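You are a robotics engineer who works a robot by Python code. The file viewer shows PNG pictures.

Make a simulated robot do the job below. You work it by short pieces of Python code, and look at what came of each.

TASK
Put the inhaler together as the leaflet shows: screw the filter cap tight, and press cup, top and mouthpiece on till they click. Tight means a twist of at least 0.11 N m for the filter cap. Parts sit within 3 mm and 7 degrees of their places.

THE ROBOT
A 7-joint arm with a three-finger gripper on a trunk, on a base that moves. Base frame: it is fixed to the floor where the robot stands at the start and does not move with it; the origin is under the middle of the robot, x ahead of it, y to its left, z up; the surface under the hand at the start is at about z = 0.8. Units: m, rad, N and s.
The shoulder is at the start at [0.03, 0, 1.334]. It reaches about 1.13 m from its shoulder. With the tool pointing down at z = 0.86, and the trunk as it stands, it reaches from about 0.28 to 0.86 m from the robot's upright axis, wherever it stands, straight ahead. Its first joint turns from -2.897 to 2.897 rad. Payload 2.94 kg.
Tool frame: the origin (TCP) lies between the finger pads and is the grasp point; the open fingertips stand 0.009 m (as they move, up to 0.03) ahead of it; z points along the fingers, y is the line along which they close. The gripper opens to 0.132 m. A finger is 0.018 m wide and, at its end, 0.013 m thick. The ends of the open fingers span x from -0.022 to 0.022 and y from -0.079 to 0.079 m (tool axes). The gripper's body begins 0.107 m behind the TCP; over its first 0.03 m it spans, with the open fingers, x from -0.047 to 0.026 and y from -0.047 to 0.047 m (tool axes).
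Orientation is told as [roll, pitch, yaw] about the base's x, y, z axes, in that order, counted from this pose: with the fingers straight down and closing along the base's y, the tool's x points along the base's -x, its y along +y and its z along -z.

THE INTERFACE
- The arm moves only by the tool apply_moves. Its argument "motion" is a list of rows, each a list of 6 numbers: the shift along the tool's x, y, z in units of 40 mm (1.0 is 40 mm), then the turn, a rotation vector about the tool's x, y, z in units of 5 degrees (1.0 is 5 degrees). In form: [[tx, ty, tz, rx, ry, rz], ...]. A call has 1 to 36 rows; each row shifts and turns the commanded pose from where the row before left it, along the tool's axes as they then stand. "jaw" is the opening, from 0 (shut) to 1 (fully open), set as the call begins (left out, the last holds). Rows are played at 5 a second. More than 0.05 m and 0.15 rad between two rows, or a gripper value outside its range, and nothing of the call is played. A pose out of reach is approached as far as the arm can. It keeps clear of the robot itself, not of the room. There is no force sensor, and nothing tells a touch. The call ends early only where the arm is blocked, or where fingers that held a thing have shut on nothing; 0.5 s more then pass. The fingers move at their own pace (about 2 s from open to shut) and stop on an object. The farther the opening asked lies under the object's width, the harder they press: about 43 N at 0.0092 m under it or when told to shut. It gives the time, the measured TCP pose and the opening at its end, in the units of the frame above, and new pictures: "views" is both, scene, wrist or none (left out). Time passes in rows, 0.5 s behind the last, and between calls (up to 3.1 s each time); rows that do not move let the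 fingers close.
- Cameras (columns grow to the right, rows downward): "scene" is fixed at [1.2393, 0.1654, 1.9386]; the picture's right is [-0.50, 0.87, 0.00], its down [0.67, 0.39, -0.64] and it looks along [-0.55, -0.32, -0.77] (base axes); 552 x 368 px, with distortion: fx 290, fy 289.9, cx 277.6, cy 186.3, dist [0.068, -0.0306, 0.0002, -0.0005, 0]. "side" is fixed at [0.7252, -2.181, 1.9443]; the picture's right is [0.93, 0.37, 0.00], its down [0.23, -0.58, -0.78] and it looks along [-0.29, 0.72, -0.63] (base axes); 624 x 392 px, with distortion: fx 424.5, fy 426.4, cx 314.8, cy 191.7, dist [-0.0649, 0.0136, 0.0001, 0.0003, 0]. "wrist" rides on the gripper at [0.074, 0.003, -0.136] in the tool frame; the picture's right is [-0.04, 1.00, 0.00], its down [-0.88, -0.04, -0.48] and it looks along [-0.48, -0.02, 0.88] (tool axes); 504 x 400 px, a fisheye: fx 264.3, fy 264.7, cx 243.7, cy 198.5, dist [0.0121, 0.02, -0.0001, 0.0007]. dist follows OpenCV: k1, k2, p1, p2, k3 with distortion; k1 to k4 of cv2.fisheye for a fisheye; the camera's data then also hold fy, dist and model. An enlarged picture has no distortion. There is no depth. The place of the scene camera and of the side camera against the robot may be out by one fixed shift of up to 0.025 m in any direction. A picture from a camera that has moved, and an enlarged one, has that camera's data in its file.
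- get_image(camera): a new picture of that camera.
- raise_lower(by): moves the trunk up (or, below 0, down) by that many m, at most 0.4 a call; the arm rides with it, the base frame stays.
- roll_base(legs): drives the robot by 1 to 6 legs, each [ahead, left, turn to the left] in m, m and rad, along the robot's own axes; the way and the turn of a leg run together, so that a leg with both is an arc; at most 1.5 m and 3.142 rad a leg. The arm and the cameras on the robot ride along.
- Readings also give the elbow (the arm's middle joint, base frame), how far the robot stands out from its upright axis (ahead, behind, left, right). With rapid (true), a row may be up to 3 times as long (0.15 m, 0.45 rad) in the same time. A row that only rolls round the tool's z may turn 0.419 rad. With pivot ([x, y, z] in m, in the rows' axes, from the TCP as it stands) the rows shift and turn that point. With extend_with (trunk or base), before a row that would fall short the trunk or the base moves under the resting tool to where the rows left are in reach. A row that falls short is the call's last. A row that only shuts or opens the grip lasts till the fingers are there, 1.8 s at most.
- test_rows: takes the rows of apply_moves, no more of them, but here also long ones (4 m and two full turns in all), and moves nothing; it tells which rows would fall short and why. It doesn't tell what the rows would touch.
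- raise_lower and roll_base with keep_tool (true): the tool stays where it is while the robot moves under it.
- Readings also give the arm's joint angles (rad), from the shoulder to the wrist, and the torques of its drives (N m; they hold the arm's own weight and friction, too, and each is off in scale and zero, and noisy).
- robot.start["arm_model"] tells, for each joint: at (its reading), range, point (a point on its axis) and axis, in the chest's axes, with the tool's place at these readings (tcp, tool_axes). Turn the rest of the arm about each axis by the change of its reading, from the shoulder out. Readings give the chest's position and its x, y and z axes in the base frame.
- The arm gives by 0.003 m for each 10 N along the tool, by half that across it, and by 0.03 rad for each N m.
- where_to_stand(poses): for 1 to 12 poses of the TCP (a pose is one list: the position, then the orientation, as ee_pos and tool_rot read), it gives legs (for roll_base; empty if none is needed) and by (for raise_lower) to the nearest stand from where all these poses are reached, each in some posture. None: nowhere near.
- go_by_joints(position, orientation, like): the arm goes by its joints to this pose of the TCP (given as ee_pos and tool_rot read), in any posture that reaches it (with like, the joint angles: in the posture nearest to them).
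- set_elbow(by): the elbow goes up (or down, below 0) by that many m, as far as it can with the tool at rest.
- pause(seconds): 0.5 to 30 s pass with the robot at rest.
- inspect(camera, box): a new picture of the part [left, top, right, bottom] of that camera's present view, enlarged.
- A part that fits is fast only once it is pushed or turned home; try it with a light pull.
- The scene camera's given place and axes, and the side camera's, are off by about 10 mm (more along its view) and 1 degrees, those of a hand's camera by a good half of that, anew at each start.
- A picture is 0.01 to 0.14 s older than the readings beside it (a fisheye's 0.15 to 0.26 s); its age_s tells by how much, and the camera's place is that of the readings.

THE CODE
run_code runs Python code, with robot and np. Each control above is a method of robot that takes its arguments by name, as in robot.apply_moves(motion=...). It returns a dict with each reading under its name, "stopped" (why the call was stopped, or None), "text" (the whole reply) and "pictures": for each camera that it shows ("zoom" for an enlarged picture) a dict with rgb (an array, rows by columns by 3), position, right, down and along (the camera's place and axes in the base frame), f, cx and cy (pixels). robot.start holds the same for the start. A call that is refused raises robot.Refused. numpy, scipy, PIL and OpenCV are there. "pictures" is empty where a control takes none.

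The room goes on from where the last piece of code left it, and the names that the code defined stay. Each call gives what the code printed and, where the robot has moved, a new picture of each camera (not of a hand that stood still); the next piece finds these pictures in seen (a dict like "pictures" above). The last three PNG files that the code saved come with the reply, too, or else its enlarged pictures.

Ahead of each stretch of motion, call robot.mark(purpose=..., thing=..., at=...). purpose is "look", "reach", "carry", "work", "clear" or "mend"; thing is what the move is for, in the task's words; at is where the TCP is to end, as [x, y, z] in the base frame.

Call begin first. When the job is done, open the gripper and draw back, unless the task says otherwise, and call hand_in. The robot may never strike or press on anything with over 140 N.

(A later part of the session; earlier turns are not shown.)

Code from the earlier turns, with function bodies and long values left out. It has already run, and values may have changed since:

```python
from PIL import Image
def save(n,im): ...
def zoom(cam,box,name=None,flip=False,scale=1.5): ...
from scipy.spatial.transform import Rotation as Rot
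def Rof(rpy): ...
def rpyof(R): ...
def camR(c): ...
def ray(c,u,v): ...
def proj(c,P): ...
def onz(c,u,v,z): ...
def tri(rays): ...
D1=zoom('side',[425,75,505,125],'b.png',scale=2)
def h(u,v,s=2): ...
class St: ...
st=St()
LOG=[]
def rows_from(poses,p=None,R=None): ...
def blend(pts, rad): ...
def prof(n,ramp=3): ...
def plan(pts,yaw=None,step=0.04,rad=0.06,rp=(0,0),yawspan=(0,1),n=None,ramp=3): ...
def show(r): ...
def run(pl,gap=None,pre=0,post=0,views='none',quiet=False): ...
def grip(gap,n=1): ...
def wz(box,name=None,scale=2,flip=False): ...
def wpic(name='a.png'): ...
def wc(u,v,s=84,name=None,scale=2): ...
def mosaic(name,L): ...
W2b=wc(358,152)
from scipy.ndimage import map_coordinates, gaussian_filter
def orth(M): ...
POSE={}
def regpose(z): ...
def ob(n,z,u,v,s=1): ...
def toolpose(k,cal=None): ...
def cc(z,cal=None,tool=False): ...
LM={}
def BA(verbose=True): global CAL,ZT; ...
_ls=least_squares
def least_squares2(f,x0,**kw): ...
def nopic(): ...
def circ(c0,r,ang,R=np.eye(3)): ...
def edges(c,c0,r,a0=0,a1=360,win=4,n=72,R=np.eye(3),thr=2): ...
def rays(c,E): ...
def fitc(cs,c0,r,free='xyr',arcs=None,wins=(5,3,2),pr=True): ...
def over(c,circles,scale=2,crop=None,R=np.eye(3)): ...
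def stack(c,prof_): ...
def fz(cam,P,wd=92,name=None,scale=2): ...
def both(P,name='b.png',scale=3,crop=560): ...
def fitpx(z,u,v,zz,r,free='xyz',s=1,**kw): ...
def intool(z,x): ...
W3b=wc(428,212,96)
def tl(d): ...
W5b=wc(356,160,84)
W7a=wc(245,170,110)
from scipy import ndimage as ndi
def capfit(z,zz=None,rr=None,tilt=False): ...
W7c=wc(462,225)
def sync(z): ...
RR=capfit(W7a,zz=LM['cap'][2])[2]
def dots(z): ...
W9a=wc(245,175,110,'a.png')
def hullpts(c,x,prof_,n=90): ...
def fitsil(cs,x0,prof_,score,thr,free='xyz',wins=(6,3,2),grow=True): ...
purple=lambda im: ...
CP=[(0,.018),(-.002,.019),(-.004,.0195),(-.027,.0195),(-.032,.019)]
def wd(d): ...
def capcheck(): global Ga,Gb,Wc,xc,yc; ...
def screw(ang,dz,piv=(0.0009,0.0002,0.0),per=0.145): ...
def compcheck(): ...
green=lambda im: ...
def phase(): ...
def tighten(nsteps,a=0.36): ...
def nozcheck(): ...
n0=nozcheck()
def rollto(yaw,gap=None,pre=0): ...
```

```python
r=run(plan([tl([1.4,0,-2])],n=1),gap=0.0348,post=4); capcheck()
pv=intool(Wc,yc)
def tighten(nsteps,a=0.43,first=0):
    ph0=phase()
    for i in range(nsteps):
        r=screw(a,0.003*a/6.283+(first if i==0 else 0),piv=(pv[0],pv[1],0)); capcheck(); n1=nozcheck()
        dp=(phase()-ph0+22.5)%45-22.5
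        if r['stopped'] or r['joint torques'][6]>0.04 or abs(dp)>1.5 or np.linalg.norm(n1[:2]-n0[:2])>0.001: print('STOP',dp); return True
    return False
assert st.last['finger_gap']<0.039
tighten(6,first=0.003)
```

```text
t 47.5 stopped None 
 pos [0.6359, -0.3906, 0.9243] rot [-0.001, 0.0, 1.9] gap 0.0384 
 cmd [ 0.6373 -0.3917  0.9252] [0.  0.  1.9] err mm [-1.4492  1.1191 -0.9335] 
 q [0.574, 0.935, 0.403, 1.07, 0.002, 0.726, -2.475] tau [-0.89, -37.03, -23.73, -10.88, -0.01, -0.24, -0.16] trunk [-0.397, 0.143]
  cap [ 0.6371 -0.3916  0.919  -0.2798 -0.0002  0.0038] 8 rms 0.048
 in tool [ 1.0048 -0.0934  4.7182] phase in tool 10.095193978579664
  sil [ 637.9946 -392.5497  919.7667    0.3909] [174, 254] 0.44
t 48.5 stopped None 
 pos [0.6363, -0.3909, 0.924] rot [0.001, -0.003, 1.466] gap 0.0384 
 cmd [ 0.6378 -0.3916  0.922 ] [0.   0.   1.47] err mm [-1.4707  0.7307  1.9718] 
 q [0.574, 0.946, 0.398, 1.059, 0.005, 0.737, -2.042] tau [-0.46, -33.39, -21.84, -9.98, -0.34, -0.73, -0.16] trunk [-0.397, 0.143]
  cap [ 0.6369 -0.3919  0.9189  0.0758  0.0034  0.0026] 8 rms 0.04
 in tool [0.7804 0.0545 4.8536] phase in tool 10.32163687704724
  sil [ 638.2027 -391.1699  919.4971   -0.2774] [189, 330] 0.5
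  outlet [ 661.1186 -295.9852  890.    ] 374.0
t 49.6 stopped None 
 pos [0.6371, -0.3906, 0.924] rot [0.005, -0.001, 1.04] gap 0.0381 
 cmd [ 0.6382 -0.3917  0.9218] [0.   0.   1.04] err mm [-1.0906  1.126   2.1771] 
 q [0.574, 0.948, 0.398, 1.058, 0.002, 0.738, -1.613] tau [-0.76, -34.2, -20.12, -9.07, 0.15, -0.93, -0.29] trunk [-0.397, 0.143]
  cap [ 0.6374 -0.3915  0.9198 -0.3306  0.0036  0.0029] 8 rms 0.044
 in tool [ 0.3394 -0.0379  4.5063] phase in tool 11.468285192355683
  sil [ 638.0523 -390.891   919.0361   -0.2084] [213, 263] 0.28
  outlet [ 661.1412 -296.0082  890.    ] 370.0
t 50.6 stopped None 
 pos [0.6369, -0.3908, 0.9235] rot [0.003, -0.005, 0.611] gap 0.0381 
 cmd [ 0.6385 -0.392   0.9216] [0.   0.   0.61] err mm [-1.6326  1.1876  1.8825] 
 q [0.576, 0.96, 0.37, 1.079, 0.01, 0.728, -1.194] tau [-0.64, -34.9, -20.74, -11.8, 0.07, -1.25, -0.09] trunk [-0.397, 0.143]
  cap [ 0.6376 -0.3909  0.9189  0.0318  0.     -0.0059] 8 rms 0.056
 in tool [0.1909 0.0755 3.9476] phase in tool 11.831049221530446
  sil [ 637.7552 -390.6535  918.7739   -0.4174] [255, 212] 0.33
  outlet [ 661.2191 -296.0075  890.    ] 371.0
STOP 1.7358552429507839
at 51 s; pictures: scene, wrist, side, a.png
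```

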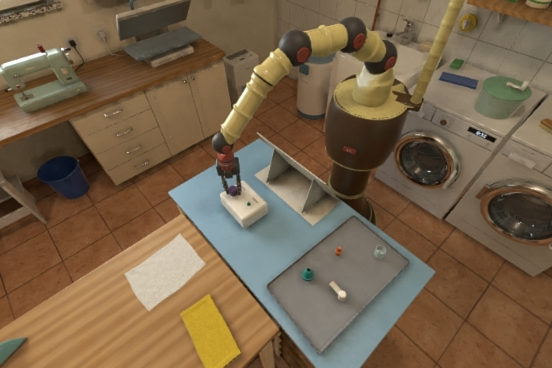

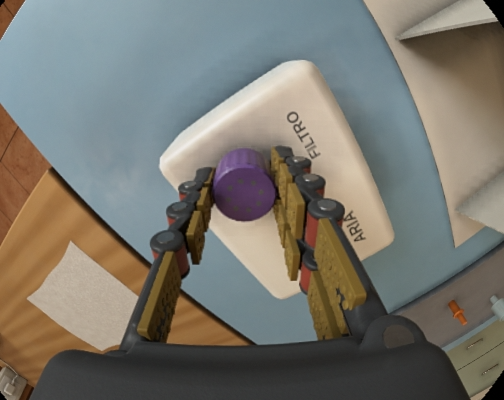

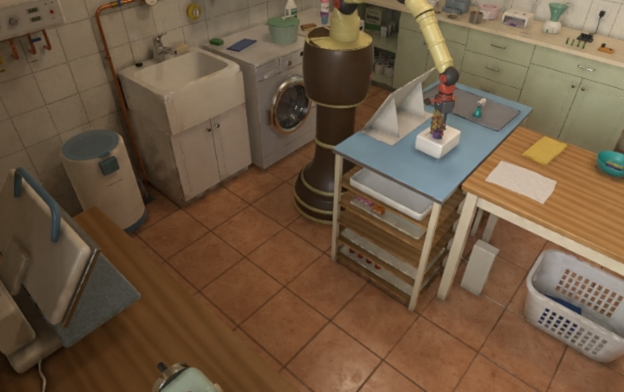

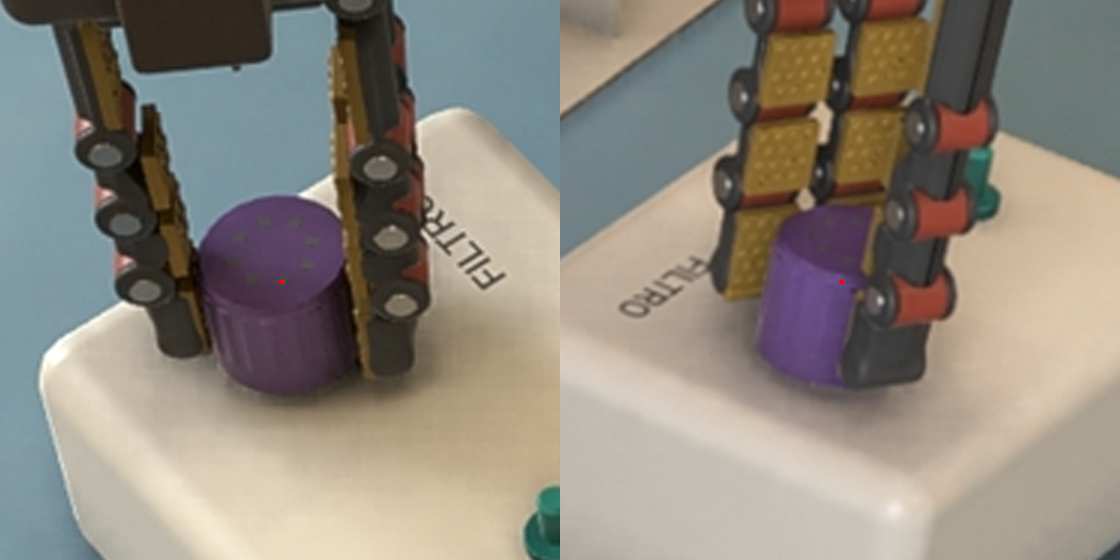

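```python
pv=intool(Wc,yc)*0
def tighten(nsteps,a=0.43,first=0):
    for i in range(nsteps):
        ph0=phase()
        r=screw(a,0.003*a/6.283+(first if i==0 else 0),piv=(pv[0],pv[1],0)); capcheck(); n1=nozcheck()
        dp=(phase()-ph0+10)%45-10
        if r['stopped'] or r['joint torques'][6]>0.04 or abs(dp)>3 or np.linalg.norm(n1[:2]-n0[:2])>0.001: print('STOP',dp); return True
    return False
tighten(8)
```

```text
t 51.7 stopped None 
 pos [0.6354, -0.3904, 0.9229] rot [0.005, 0.0, 0.178] gap 0.0381 
 cmd [ 0.6385 -0.392   0.9214] [0.   0.   0.18] err mm [-3.1326  1.5876  1.4878] 
 q [0.574, 0.958, 0.372, 1.082, 0.003, 0.728, -0.756] tau [-1.29, -35.31, -21.99, -9.43, 0.34, -0.49, -0.23] trunk [-0.397, 0.143]
  cap [ 0.6366 -0.3901  0.9187  0.3899  0.0012  0.0066] 8 rms 0.083
 in tool [0.0915 0.0457 4.0056] phase in tool 12.059863284561969
  sil [ 638.0414 -390.7625  918.368    -0.1197] [203, 265] 0.26
  outlet [ 661.1387 -295.9855  890.    ] 375.0
t 52.6 stopped None 
 pos [0.6355, -0.3904, 0.9226] rot [0.002, 0.003, -0.248] gap 0.0381 
 cmd [ 0.6385 -0.392   0.9212] [ 0.    0.   -0.25] err mm [-3.0326  1.5876  1.3931] 
 q [0.574, 0.963, 0.37, 1.075, 0.005, 0.733, -0.33] tau [0.15, -33.82, -21.3, -9.87, 0.14, -1.22, -0.2] trunk [-0.397, 0.143]
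  cap [ 0.6365 -0.3909  0.9181 -0.0375 -0.0026  0.0027] 8 rms 0.053
 in tool [0.2725 0.0722 3.8049] phase in tool 12.125904229642892
  sil [ 638.5587 -391.4568  918.8462   -0.315 ] [148, 243] 0.35
  outlet [ 661.1139 -296.0048  890.    ] 363.0
t 53.6 stopped None 
 pos [0.6383, -0.3912, 0.9216] rot [0.003, 0.004, -0.681] gap 0.0377 
 cmd [ 0.6385 -0.392   0.921 ] [ 0.    0.   -0.68] err mm [-0.2326  0.7876  0.5984] 
 q [0.574, 0.962, 0.372, 1.075, 0.003, 0.731, 0.103] tau [-0.34, -35.34, -22.8, -10.38, 0.14, -1.11, -0.1] trunk [-0.397, 0.143]
  cap [ 0.6373 -0.3908  0.9183  0.3453  0.0026 -0.0001] 8 rms 0.042
 in tool [ 0.732  -0.1034  3.6142] phase in tool 13.797530200060335
  sil [ 636.4506 -388.3084  916.2931    1.5723] [17, 224] 0.31
  outlet [ 661.0489 -295.9832  890.    ] 363.0
t 54.5 stopped None 
 pos [0.6381, -0.3914, 0.9212] rot [0.0, 0.002, -1.108] gap 0.0377 
 cmd [ 0.6385 -0.392   0.9208] [ 0.    0.   -1.11] err mm [-0.4326  0.5876  0.4037] 
 q [0.574, 0.958, 0.375, 1.077, 0.002, 0.726, 0.532] tau [-1.43, -35.17, -22.14, -10.0, 0.29, -0.63, -0.33] trunk [-0.397, 0.143]
  cap [ 0.6381 -0.3908  0.9182 -0.0746 -0.0001  0.0001] 8 rms 0.041
 in tool [ 0.8544 -0.1363  3.3879] phase in tool 14.206435413068185
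  sil [ 637.6105 -391.0719  917.3232    0.2111] [53, 263] 0.44
  outlet [ 661.0739 -296.0209  890.    ] 371.0
t 55.4 stopped None 
 pos [0.6384, -0.3931, 0.9211] rot [-0.002, 0.003, -1.545] gap 0.0377 
 cmd [ 0.6385 -0.392   0.9206] [ 0.    0.   -1.54] err mm [-0.1326 -1.1124  0.509 ] 
 q [0.576, 0.962, 0.375, 1.072, 0.003, 0.73, 0.965] tau [-1.56, -33.76, -21.54, -9.15, 0.24, -0.76, -0.12] trunk [-0.397, 0.143]
  cap [ 0.6378 -0.3906  0.9181  0.2769 -0.0029  0.0052] 8 rms 0.034
 in tool [ 0.9112 -0.1272  3.3074] phase in tool 14.314687144679333
  sil [ 638.0503 -392.6278  919.6276   -1.1632] [156, 265] 0.32
  outlet [ 661.1361 -296.0114  890.    ] 372.0
t 56.4 stopped None 
 pos [0.638, -0.393, 0.9207] rot [-0.001, 0.003, -1.967] gap 0.0377 
 cmd [ 0.6385 -0.392   0.9204] [ 0.    0.   -1.97] err mm [-0.5326 -1.0124  0.3144] 
 q [0.574, 0.958, 0.379, 1.075, 0.005, 0.724, 1.389] tau [-3.16, -35.68, -22.98, -11.05, 0.63, -1.05, -0.27] trunk [-0.397, 0.143]
  cap [ 0.6387 -0.3914  0.918  -0.1439  0.0003 -0.0018] 8 rms 0.038
 in tool [ 0.7999 -0.1845  3.0872] phase in tool 14.443338231732413
  sil [ 637.3457 -390.7622  917.7155   -0.7133] [171, 228] 0.32
  outlet [ 661.1325 -295.9721  890.    ] 376.0
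t 57.3 stopped None 
 pos [0.6372, -0.3921, 0.9209] rot [0.002, -0.004, -2.403] gap 0.0377 
 cmd [ 0.6385 -0.392   0.9202] [ 0.   0.  -2.4] err mm [-1.3326 -0.1124  0.7197] 
 q [0.572, 0.956, 0.382, 1.075, -0.007, 0.723, 1.836] tau [-1.84, -35.3, -23.63, -11.42, 0.61, -1.02, -0.21] trunk [-0.397, 0.143]
  cap [ 0.6376 -0.3908  0.9181  0.2062 -0.006   0.0007] 8 rms 0.041
 in tool [ 0.8256 -0.1878  2.9289] phase in tool 14.48384965742225
  sil [ 637.3592 -390.7442  917.2422   -0.661 ] [192, 170] 0.26
  outlet [ 661.0669 -296.0358  890.    ] 370.0
t 58.3 stopped None 
 pos [0.6371, -0.3919, 0.9206] rot [0.0, -0.002, -2.832] gap 0.0377 
 cmd [ 0.6385 -0.392   0.92  ] [ 0.    0.   -2.83] err mm [-1.4326  0.0876  0.625 ] 
 q [0.572, 0.958, 0.382, 1.073, -0.002, 0.726, 2.26] tau [-2.7, -35.67, -22.76, -10.56, 0.6, -1.13, 0.01] trunk [-0.397, 0.143]
  cap [ 0.6379 -0.3912  0.9173 -0.2211  0.0007  0.0007] 8 rms 0.092
 in tool [ 0.6704 -0.1132  2.9423] phase in tool 14.573726738625032
  sil [ 637.7904 -390.3324  917.1348   -0.622 ] [235, 116] 0.38
  outlet [ 661.1658 -295.9809  890.    ] 366.0
at 58 s; pictures: scene, wrist, side, a.png
```

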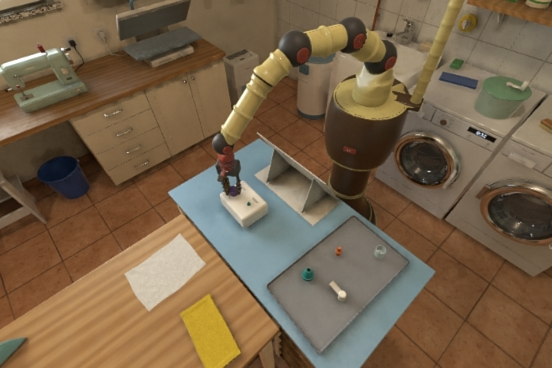

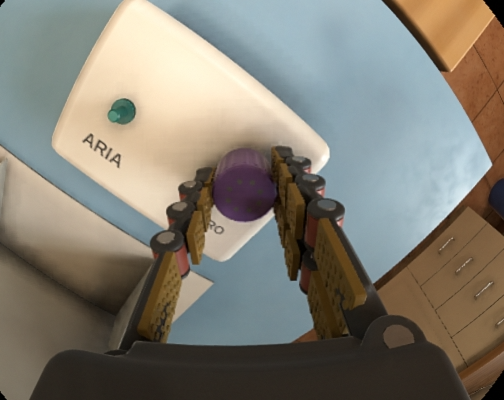

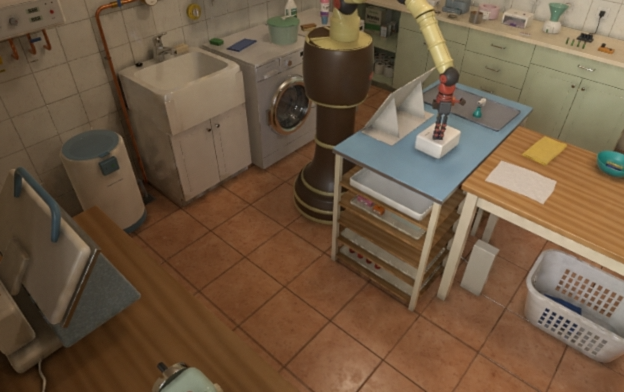

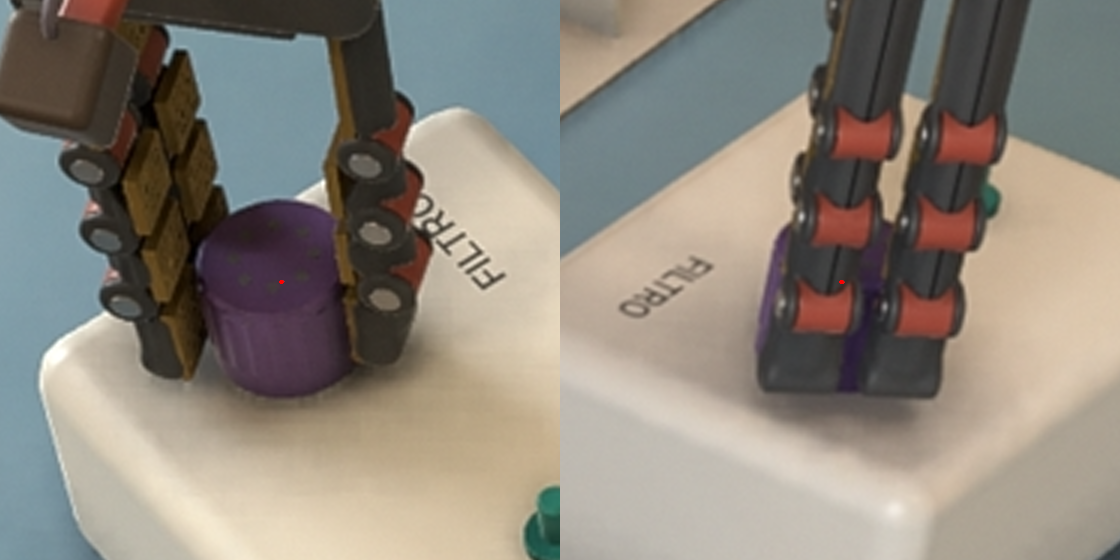

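```python
tighten(2,a=0.33)
```

```text
t 59.3 stopped None 
 pos [0.6371, -0.3918, 0.9204] rot [-0.004, -0.003, 3.121] gap 0.0377 
 cmd [ 0.6385 -0.392   0.9198] [0.     0.     3.1232] err mm [-1.4326  0.1876  0.5826] 
 q [0.574, 0.96, 0.382, 1.07, 0.003, 0.728, 2.585] tau [-2.44, -36.64, -24.2, -10.7, 0.39, -1.29, -0.17] trunk [-0.397, 0.143]
  cap [ 0.6375 -0.3911  0.9171  0.2349  0.0019  0.0035] 8 rms 0.093
 in tool [ 0.618  -0.108   2.8419] phase in tool 14.633686008648743
  sil [ 637.929  -391.27    916.6125   -0.5173] [221, 41] 0.28
  outlet [ 661.2374 -296.0055  890.    ] 371.0
t 60.2 stopped None 
 pos [0.6365, -0.3924, 0.9202] rot [-0.003, -0.003, 2.791] gap 0.0377 
 cmd [ 0.6385 -0.392   0.9197] [0.     0.     2.7932] err mm [-2.0326 -0.4124  0.5401] 
 q [0.574, 0.962, 0.382, 1.066, 0.002, 0.73, 2.916] tau [-0.3, -34.4, -22.06, -10.54, 0.04, -1.35, -0.18] trunk [-0.397, 0.143]
  cap [ 0.6379 -0.3917  0.9171 -0.0923  0.0034  0.0042] 8 rms 0.048
 in tool [ 0.5943 -0.2224  2.58  ] phase in tool 14.796095064586785
  sil [ 638.3044 -391.2184  917.3161   -0.2845] [193, 135] 0.28
  outlet [ 661.2002 -295.9819  890.    ] 371.0
at 60 s; pictures: scene, wrist, side, a.png
```

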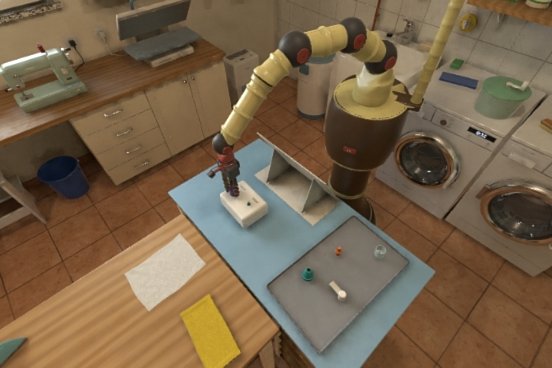

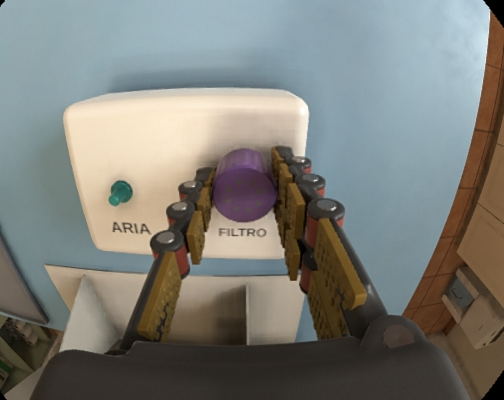

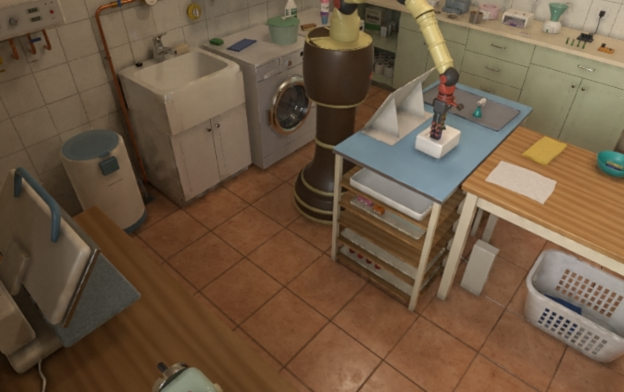

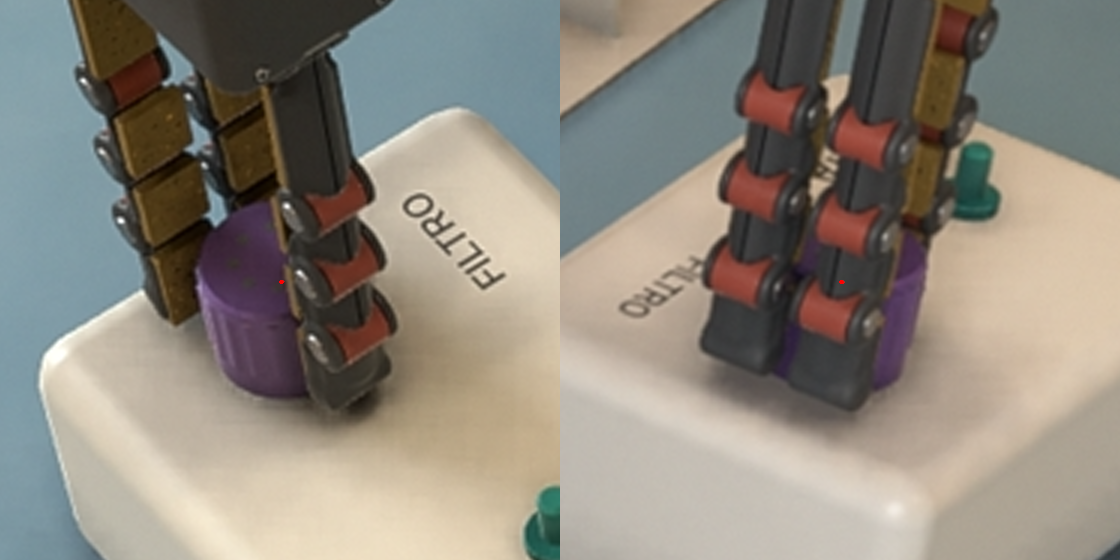

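```python
r=rollto(1.6,0.052,pre=1); capcheck(); ci=intool(Wc,yc)*1000
assert np.linalg.norm(ci[:2])<4
r=run(plan([tl([ci[0]-0.5,ci[1],ci[2]-6])],n=1),gap=0.0342,post=4); capcheck()
assert st.last['finger_gap']<0.039
pv=np.array([0.0003,0,0])
tighten(7,a=0.43,first=0.003)
```

```text
t 64.5 stopped None 
 pos [0.6377, -0.3898, 0.9179] rot [0.0, -0.002, 1.605] gap 0.0526 
 cmd [ 0.6385 -0.392   0.9197] [0.  0.  1.6] err mm [-0.8326  2.1876 -1.7599] 
 q [0.574, 0.948, 0.407, 1.059, 0.003, 0.723, -2.183] tau [0.46, -36.98, -22.93, -8.93, -0.1, 0.0, -0.16] trunk [-0.397, 0.143]
  cap [ 0.6375 -0.3903  0.9178 -0.0738  0.0007  0.0013] 8 rms 0.028
 in tool [ 0.6588 -0.0356 -0.0181] phase in tool 38.788785339141334
  sil [ 638.1929 -391.0938  917.319    -0.4275] [165, 360] 0.35
t 65.6 stopped None 
 pos [0.6376, -0.3922, 0.9244] rot [-0.002, -0.002, 1.605] gap 0.0379 
 cmd [ 0.6386 -0.3921  0.9257] [0.  0.  1.6] err mm [-0.9728 -0.0547 -1.278 ] 
 q [0.576, 0.949, 0.375, 1.087, 0.005, 0.723, -2.185] tau [1.15, -36.38, -22.4, -8.96, -0.3, 0.51, -0.18] trunk [-0.397, 0.143]
  cap [ 0.6377 -0.3919  0.9172 -0.1001  0.0029  0.0013] 8 rms 0.052
 in tool [0.0434 0.2089 6.6379] phase in tool 37.31049329409081
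  sil [ 638.5214 -391.9251  918.3119   -1.2327] [177, 276] 0.33
t 66.7 stopped None 
 pos [0.6376, -0.3923, 0.9242] rot [0.0, -0.001, 1.17] gap 0.0379 
 cmd [ 0.6387 -0.3922  0.9225] [0.   0.   1.17] err mm [-1.0986 -0.1311  1.7273] 
 q [0.574, 0.955, 0.375, 1.08, 0.003, 0.726, -1.747] tau [-0.58, -32.81, -20.33, -7.83, 0.08, -0.23, -0.17] trunk [-0.397, 0.143]
  cap [ 0.6375 -0.3923  0.917   0.2494  0.001   0.0013] 8 rms 0.033
 in tool [0.0443 0.207  6.6014] phase in tool 37.27919846597883
  sil [ 638.0416 -391.2036  916.9364   -0.4025] [203, 277] 0.39
  outlet [ 661.1405 -295.989   890.    ] 375.0
t 67.6 stopped None 
 pos [0.6376, -0.3924, 0.924] rot [0.0, -0.001, 0.745] gap 0.0379 
 cmd [ 0.6388 -0.3922  0.9223] [0.   0.   0.74] err mm [-1.2031 -0.1571  1.7326] 
 q [0.574, 0.956, 0.375, 1.075, 0.003, 0.73, -1.321] tau [-0.53, -33.46, -21.49, -9.31, 0.04, -0.8, -0.23] trunk [-0.397, 0.143]
  cap [ 0.6379 -0.3911  0.917  -0.1768  0.0021 -0.0018] 8 rms 0.036
 in tool [0.0633 0.2181 6.5611] phase in tool 37.168048440180655
  sil [ 637.6976 -390.9558  916.3422   -0.3841] [260, 247] 0.38
  outlet [ 661.1567 -295.9663  890.    ] 376.0
t 68.5 stopped None 
 pos [0.6366, -0.3915, 0.9231] rot [0.002, -0.001, 0.314] gap 0.0379 
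 cmd [ 0.6389 -0.3924  0.9221] [0.   0.   0.31] err mm [-2.2672  0.8536  1.038 ] 
 q [0.574, 0.956, 0.377, 1.075, 0.002, 0.73, -0.888] tau [-0.82, -33.13, -20.52, -8.65, 0.14, -0.43, -0.11] trunk [-0.397, 0.143]
  cap [ 0.6372 -0.3915  0.9162  0.1768 -0.0018 -0.0042] 8 rms 0.074
 in tool [0.1146 0.2693 6.4519] phase in tool 37.19838454555397
  sil [ 637.7697 -391.1672  915.8342   -0.3909] [217, 295] 0.37
  outlet [ 661.1361 -295.9939  890.    ] 373.0
t 69.4 stopped None 
 pos [0.6364, -0.3903, 0.9212] rot [-0.004, -0.002, -0.112] gap 0.0376 
 cmd [ 0.6389 -0.3925  0.9219] [ 0.    0.   -0.12] err mm [-2.4794  2.1811 -0.6567] 
 q [0.574, 0.955, 0.382, 1.077, 0.0, 0.721, -0.463] tau [-0.78, -35.49, -23.16, -9.91, 0.38, -0.59, -0.07] trunk [-0.397, 0.143]
  cap [ 0.6368 -0.3895  0.9168 -0.0271 -0.0085  0.0034] 8 rms 0.142
 in tool [0.1463 0.5151 4.4589] phase in tool 4.850955357206964
  sil [ 638.2652 -390.9165  916.061    -0.0539] [166, 261] 0.3
  outlet [ 661.2006 -296.0144  890.    ] 371.0
STOP 12.652570811652993
at 69 s; pictures: scene, wrist, side, a.png
```

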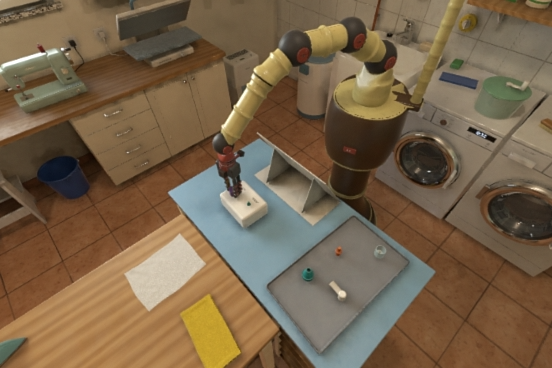

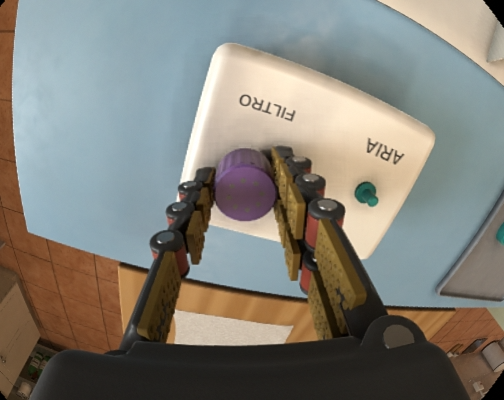

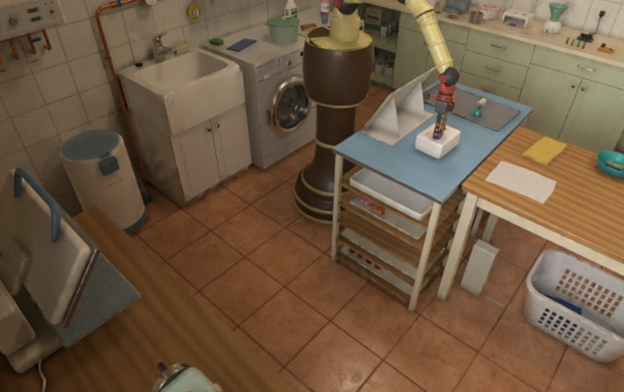

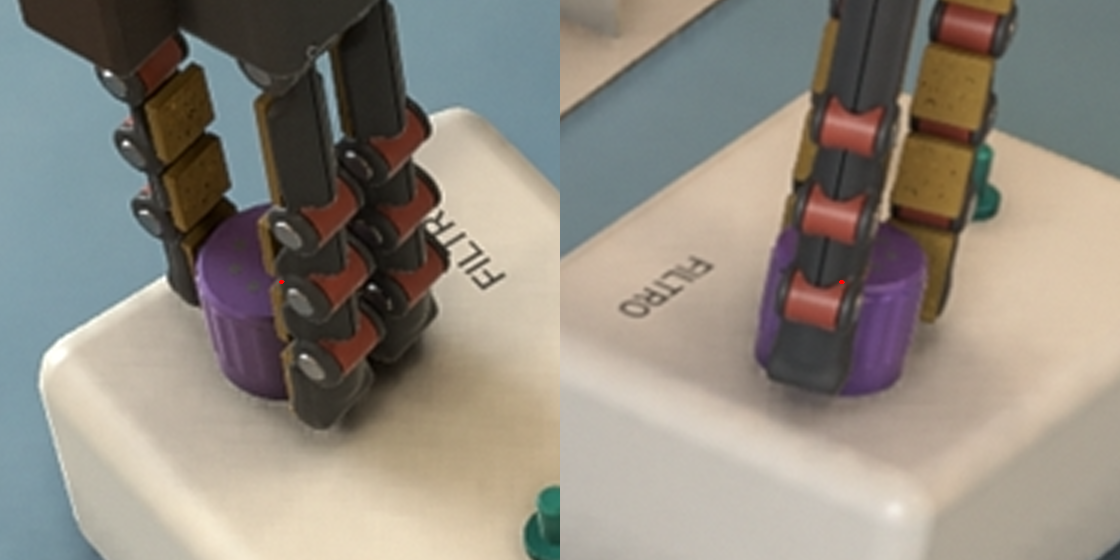

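```python
print('before',yc)
poses=[(st.p+[0,0,-0.001*i],Rot.from_rotvec([0,0,-0.06*i]).as_matrix()@st.R) for i in (1,2)]
r=run((poses,st.yaw-0.12),gap=0.031,pre=1); capcheck(); n1=nozcheck()
```

```text
before [ 0.6368 -0.3895  0.9168 -0.0271 -0.0085  0.0034]
t 70.8 stopped None 
 pos [0.636, -0.3898, 0.921] rot [0.003, 0.001, -0.219] gap 0.0376 
 cmd [ 0.6389 -0.3925  0.9199] [ 0.    0.   -0.24] err mm [-2.8794  2.6811  1.1433] 
 q [0.574, 0.962, 0.379, 1.07, 0.003, 0.73, -0.358] tau [1.12, -33.05, -22.87, -10.07, 1.06, -1.71, 0.4] trunk [-0.397, 0.143]
  cap [ 0.6368 -0.3908  0.9163  0.0147  0.0083  0.0065] 8 rms 0.2
 in tool [-1.1007 -0.0972  3.8975] phase in tool 13.38869570862656
  sil [ 638.636  -391.387   916.4465   -0.4356] [157, 243] 0.46
  outlet [ 661.1023 -295.9551  890.    ] 370.0
at 71 s; pictures: scene, wrist, side, a.png
```

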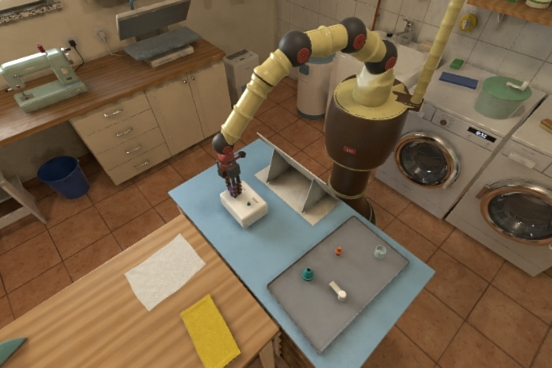

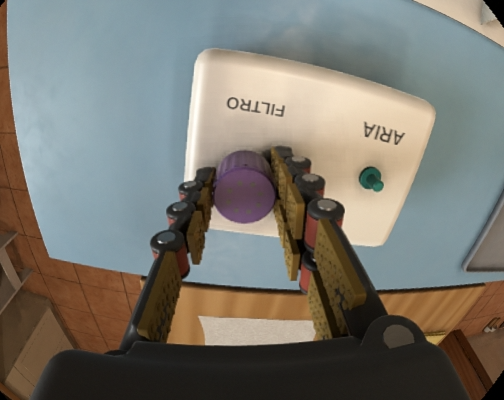

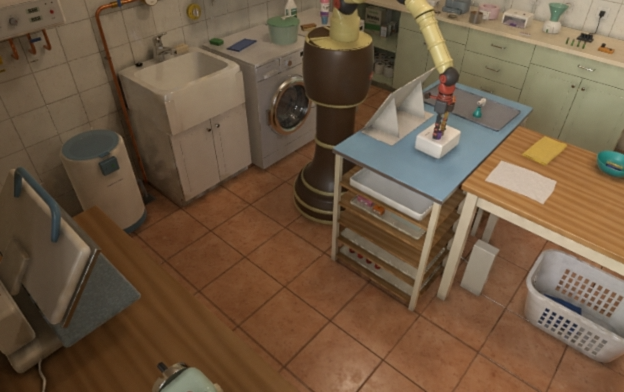

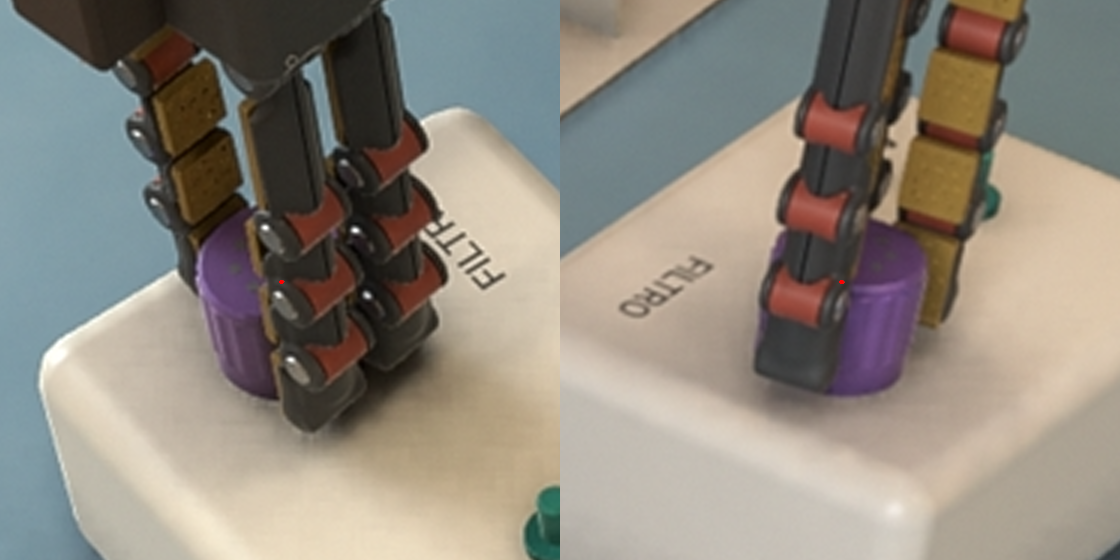

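```python
cs=[cc(z) for z in (W2b,W3b,W7c)]
J=LM['jet']
jt=fitc(cs[:2],J,.0025,'xyzr',wins=(3,2))
ro=fitc(cs,np.r_[J[:2],.8595],.020,'xyzr',wins=(3,2)); ri=fitc(cs,np.r_[J[:2],.860],.0178,'xyzr',wins=(3,2))
bb=fitc(cs,np.r_[J[:2],.821],ro[3],'z',arcs=[(180,290),(180,290),(240,330)],wins=(8,4,2))
sb_=fitc(cs[1:],np.r_[J[:2],.804],.008,'zr',arcs=[(170,300),(220,350)],wins=(8,4,2))
mosaic('a.png',[over(c,[jt,ro,ri,bb,sb_],2,700) for c in cs]+[over(cc(D1),[jt,ro,ri,bb,sb_],7,700)])
cb=cc(W5b); N=LM['noz']
n1_=fitc(cb,N,.0035,'xyr',wins=(3,2)); n2_=fitc(cb,n1_[:3]-[0,0,.0012],.0045,'zr',arcs=[(130,320)],wins=(3,2)); n3_=fitc(cb,n1_[:3]-[0,0,.014],.009,'zr',arcs=[(110,340)],wins=(5,3,2)); n4_=fitc(cb,n1_[:3]-[0,0,.018],n3_[3],'z',arcs=[(170,290)],wins=(5,3,2))
save('b.png',over(cb,[n1_,n2_,n3_,n4_],4,600))
```

```text
circle [590.2329 279.7575 850.6961   2.525 ] n 144 med px 0.21
  circle [590.1516 279.6909 859.6995  19.99  ] n 204 med px 0.48
  circle [589.8295 279.3073 860.2123  18.0341] n 130 med px 0.64
  circle [590.1984 279.9    823.5687  19.99  ] n 208 med px 0.27
  circle [590.1984 279.9    802.461    8.819 ] n 144 med px 0.27
  circle [ 659.5785 -296.7385  900.2294    3.4397] n 57 med px 0.31
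  circle [ 659.5785 -296.7385  898.7289    4.5285] n 72 med px 0.26
  circle [ 659.5785 -296.7385  885.3782    9.0006] n 72 med px 0.23
  circle [ 659.5785 -296.7385  881.8637    9.0006] n 72 med px 0.0
at 71 s; pictures: a.png, b.png
```

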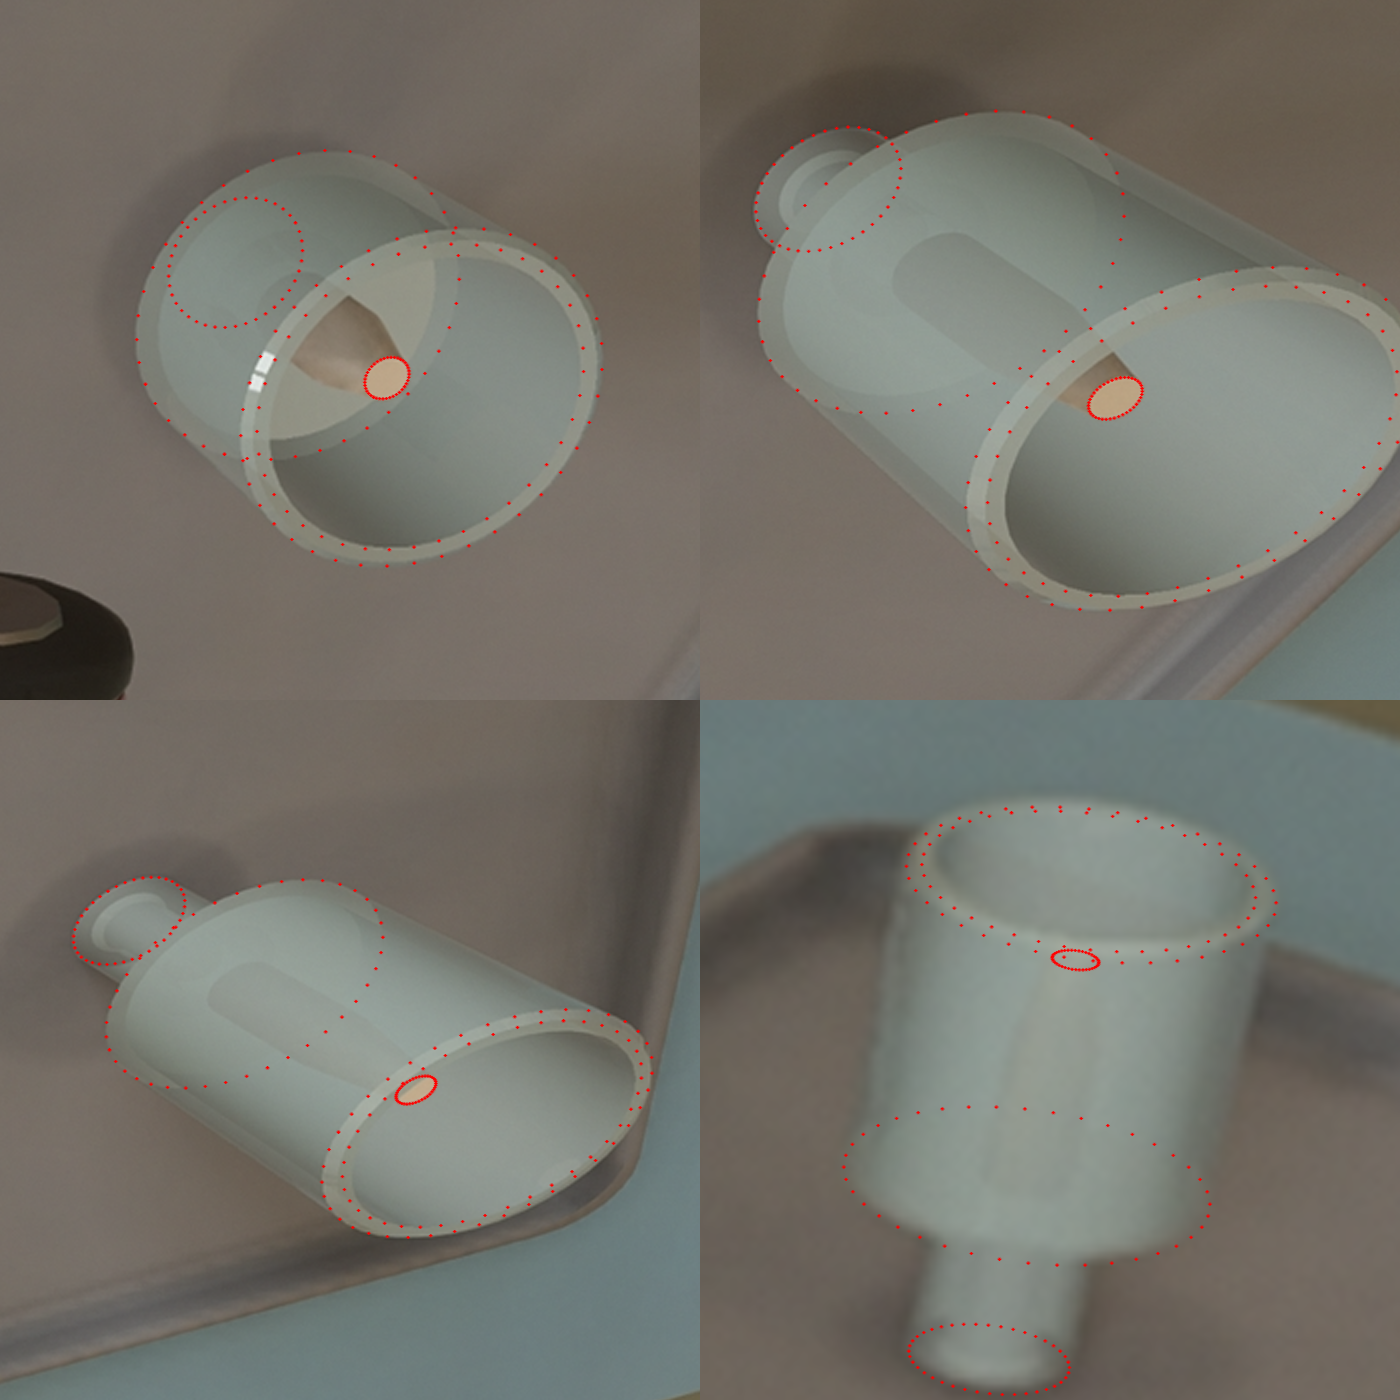

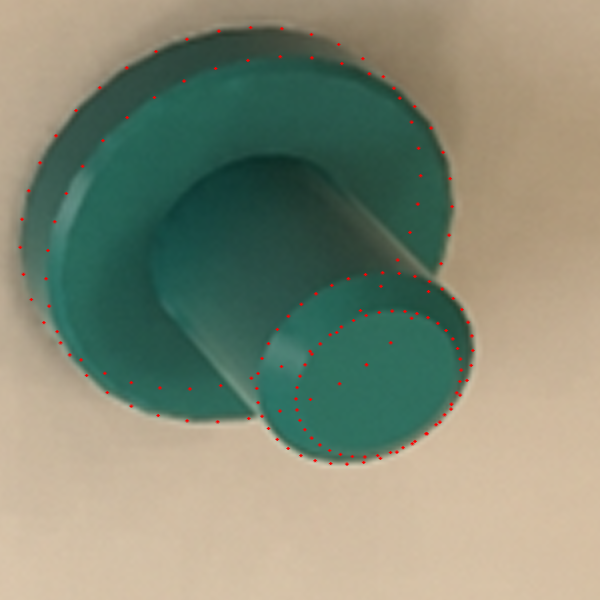

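```python
REC=[]
def xf(T,t): 
    global REC
    REC=[(T@p+t,T@R,mp,mR) for p,R,mp,mR in REC]
def addrec(i):
    p,R,r=LOG[i]; mp,mR=POSE.get(i+1,(np.array(r['ee_pos']),Rof(r['tool_rot']))); REC.append((p,R,mp,mR))
for i in (0,1,2,3,4,6,7): addrec(i)
p,R=toolpose(W7a['k']); T=R@LOG[7][1].T; xf(T,p-T@LOG[7][0])
for i in (8,9,10): addrec(i)
p,R=toolpose(W9a['k']); T=R@LOG[10][1].T; xf(T,p-T@LOG[10][0])
for i in range(11,len(LOG)):
    if i==11 or LOG[i][2]['finger_gap']>0.05: addrec(i)
def resync(pr=False):
    wts=0.85**np.arange(len(REC))[::-1]
    def f(x):
        T=Rot.from_rotvec(x[3:]).as_matrix()
        return np.concatenate([w**.5*np.r_[(T@(p-st.p)+st.p+x[:3]-mp)/.001,Rot.from_matrix(T@R@mR.T).as_rotvec()/.0025] for w,(p,R,mp,mR) in zip(wts,REC)])
    s=_ls(f,np.zeros(6),method='lm'); T=Rot.from_rotvec(s.x[3:]).as_matrix(); t=st.p+s.x[:3]-T@st.p
    if pr: print((s.fun.reshape(-1,6)/wts[:,None]**.5).round(1))
    print('resync',s.x*1000); xf(T,t); st.p=T@st.p+t; st.R=T@st.R
resync(True)
robot.mark(purpose='clear',thing='filter cap',at=[0.638,-0.391,0.99])
r=grip(0.05); capcheck()
Wt1=wc(255,105);Wt2=wc(378,155)
robot.mark(purpose='reach',thing='cup',at=[0.590,0.280,0.863])
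pl=plan([(st.p[0],st.p[1],1.0),(0.71,0.0,1.0),(0.5902,0.2798,0.97),(0.5902,0.2798,0.905)],yaw=0.7,step=0.047,rad=[.035,.1,.05],yawspan=(.08,.92))
r=run(pl,gap=0.062)
W10=wc(245,170,110); c=cc(W10); addrec(len(LOG)-1)
a=fitc(c,jt[:3],jt[3],'xy',wins=(14,8,3,2)); b=fitc(c,np.r_[a[:2],ro[2]],ro[3],'xyz',wins=(4,3,2)); print(intool(W10,a)*1000,intool(W10,b)*1000)
save('a.png',over(c,[a,b],2)); G15,G16=both((LM['sock']+LM['noz'])/2)
```

```text
[[-0.4  0.2 -1.4  0.4  0.8  0.4]
 [ 0.   0.7  1.3  0.8  0.8  0.3]
 [ 0.2  1.4  0.3  1.3  0.5  0.2]
 [ 1.1  1.5 -1.7  1.4 -0.5  0.6]
 [ 0.5  0.6  0.   0.9 -0.5  0.7]
 [ 2.  -0.  -0.9  1.2 -0.7  0.8]
 [ 0.8 -1.9 -1.5  1.3  0.8  1.3]
 [-0.3 -2.6 -2.3  0.2  1.4 -0.7]
 [ 0.3 -0.  -1.3  1.8  1.6 -0.6]
 [-0.8  1.4  0.   0.7 -1.2  1. ]
 [-0.3  0.7 -0.3 -1.8 -0.1  1.1]
 [-1.2  0.6  1.3  1.1  0.2  0.6]
 [ 0.4 -1.   1.9  0.1 -1.2 -1.2]]
resync [-0.6803  1.4438  0.0326  1.8233 -2.996   2.3778]
t 72.1 stopped None 
 pos [0.6368, -0.3909, 0.9181] rot [0.005, -0.004, -0.237] gap 0.0502 
 cmd [ 0.6382 -0.391   0.9199] [ 0.0025 -0.0025 -0.2376] err mm [-1.3991  0.1372 -1.7894] 
 q [0.576, 0.96, 0.384, 1.073, 0.009, 0.717, -0.347] tau [-0.1, -37.71, -22.69, -10.58, -0.13, 0.11, -0.18] trunk [-0.397, 0.143]
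  cap [ 0.6377 -0.3908  0.9155  0.0433  0.0035  0.0018] 8 rms 0.129
 in tool [-0.1067  0.4201  1.5312] phase in tool 16.070661507051017
  sil [ 638.8153 -391.396   917.0122   -0.601 ] [162, 186] 0.41
t 77.1 stopped None 
 pos [0.591, 0.2798, 0.9024] rot [-0.003, 0.001, 0.7] gap 0.062 
 cmd [0.5902 0.2798 0.905 ] [0.  0.  0.7] err mm [ 0.8  0.  -2.6] 
 q [-0.463, 0.757, 0.552, 1.321, -0.005, 0.506, -0.232] tau [0.78, -33.96, -20.81, -7.26, 0.01, -0.14, -0.11] trunk [-0.397, 0.143]
  circle [590.4733 278.6737 850.6961   2.525 ] n 68 med px 0.24
  circle [590.483  278.6754 859.6269  19.99  ] n 63 med px 0.09
[ 1.0567 -0.1398 51.6146] [ 1.0525 -0.1777 42.6838]
at 77 s; pictures: scene, wrist, side, a.png, b.png
```

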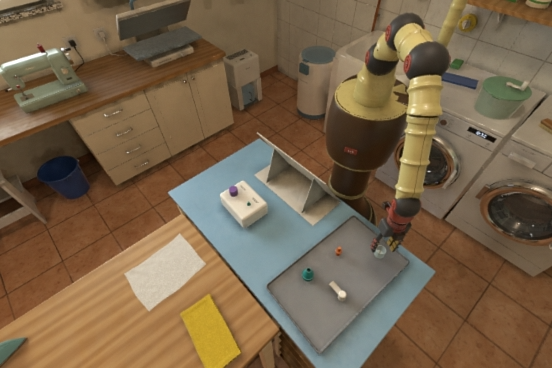

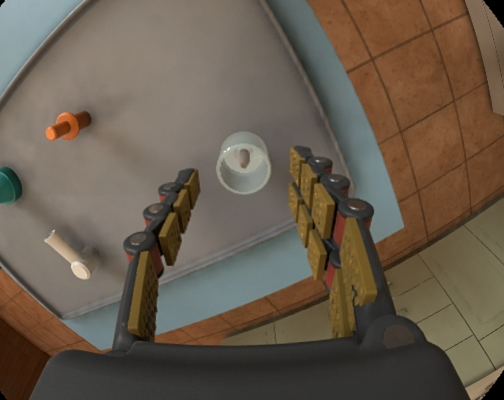

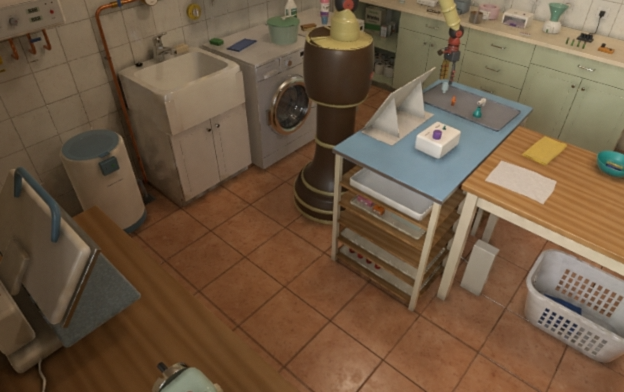

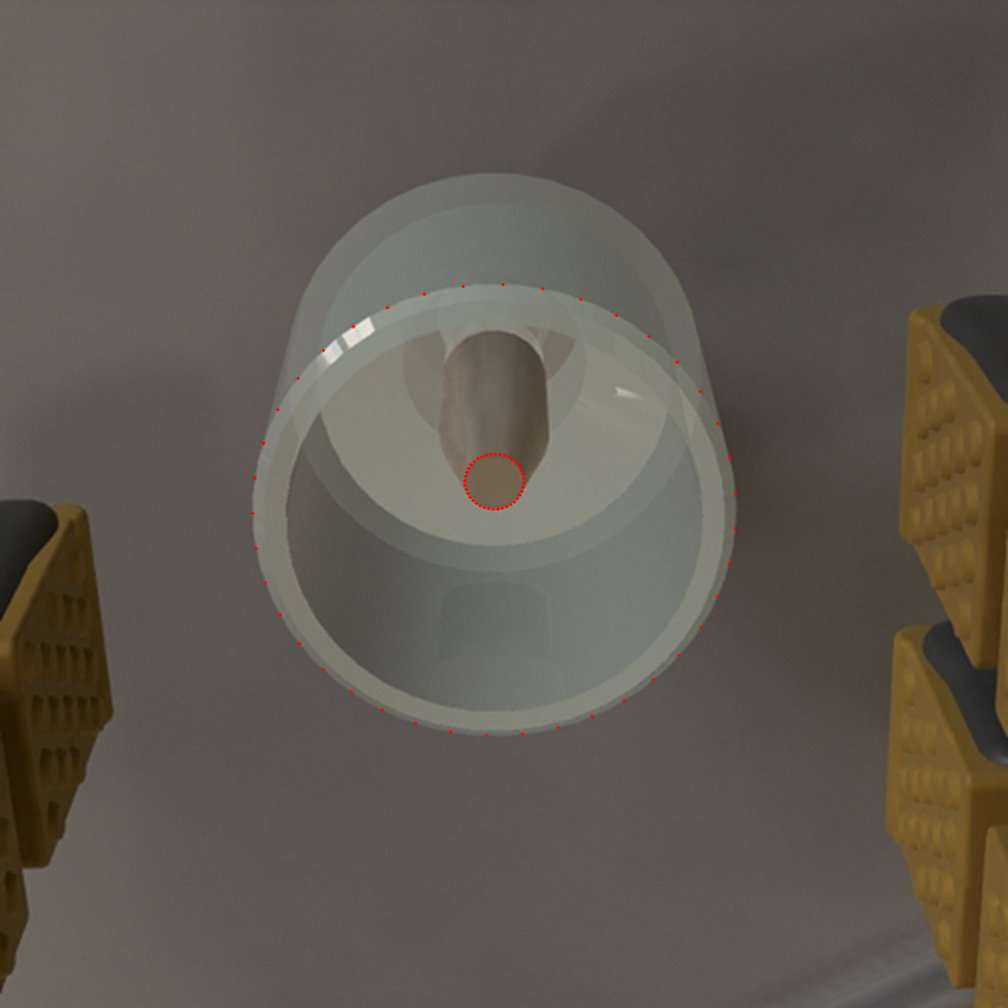

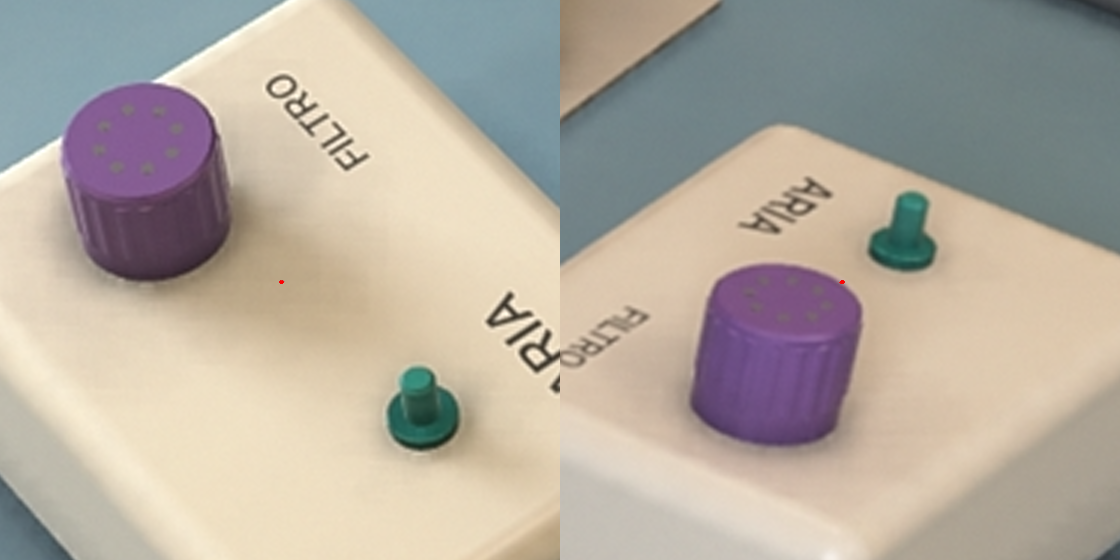

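```python
import os,glob
fs=sorted(glob.glob('*_zoom.png')); print(len(fs),fs[-20:]); print([Image.open(f).size for f in fs[-20:]]); nopic()
```

```text
0 []
[]
at 77 s; pictures: a.png
```

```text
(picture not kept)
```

```python
cs=[cc(G15),cc(G16)]
xc=fitsil(cs,[.638,-.391,.916],CP,purple,10)
print([(l[2]['time_s'],l[2]['tool_rot'][2],l[2]['joint angles'][6],l[2]['joint torques'][6]) for l in LOG[-7:]], Wc.get('age_s'))
for z in (Ga,G15):
    c=cc(z); im=z['rgb'].astype(float); s=gaussian_filter(purple(im)/(im.mean(2)+5),.7); best=[]
    for dx in np.arange(-1.5,1.6,.25):
        for dy in np.arange(-1.5,1.6,.25):
            for ph in np.arange(-.39,.39,.01):
                q=proj(c,circ(xc[:3]+[dx/1e3,dy/1e3,0],RR,ph+np.arange(8)*np.pi/4)); best.append((map_coordinates(s,[q[:,1],q[:,0]],order=1).sum(),dx,dy,ph))
    print(min(best))
mosaic('a.png',[over(k,stack(xc,CP[-1:]),6,504) for k in cs]+[Wc])
```

```text
sil [ 638.1658 -391.0216  916.8588   -0.1321] [330, 360] 0.26
[(66.7, 1.17, -1.747, -0.17), (67.6, 0.745, -1.321, -0.23), (68.5, 0.314, -0.888, -0.11), (69.4, -0.112, -0.463, -0.07), (70.8, -0.219, -0.358, 0.4), (72.1, -0.237, -0.347, -0.18), (77.1, 0.7, -0.232, -0.11)] 0.207
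(np.float64(-0.5580971805602164), np.float64(-0.25), np.float64(0.5), np.float64(-0.019999999999999685))
(np.float64(0.9730589247207289), np.float64(0.0), np.float64(0.5), np.float64(0.04000000000000037))
at 77 s; pictures: a.png
```

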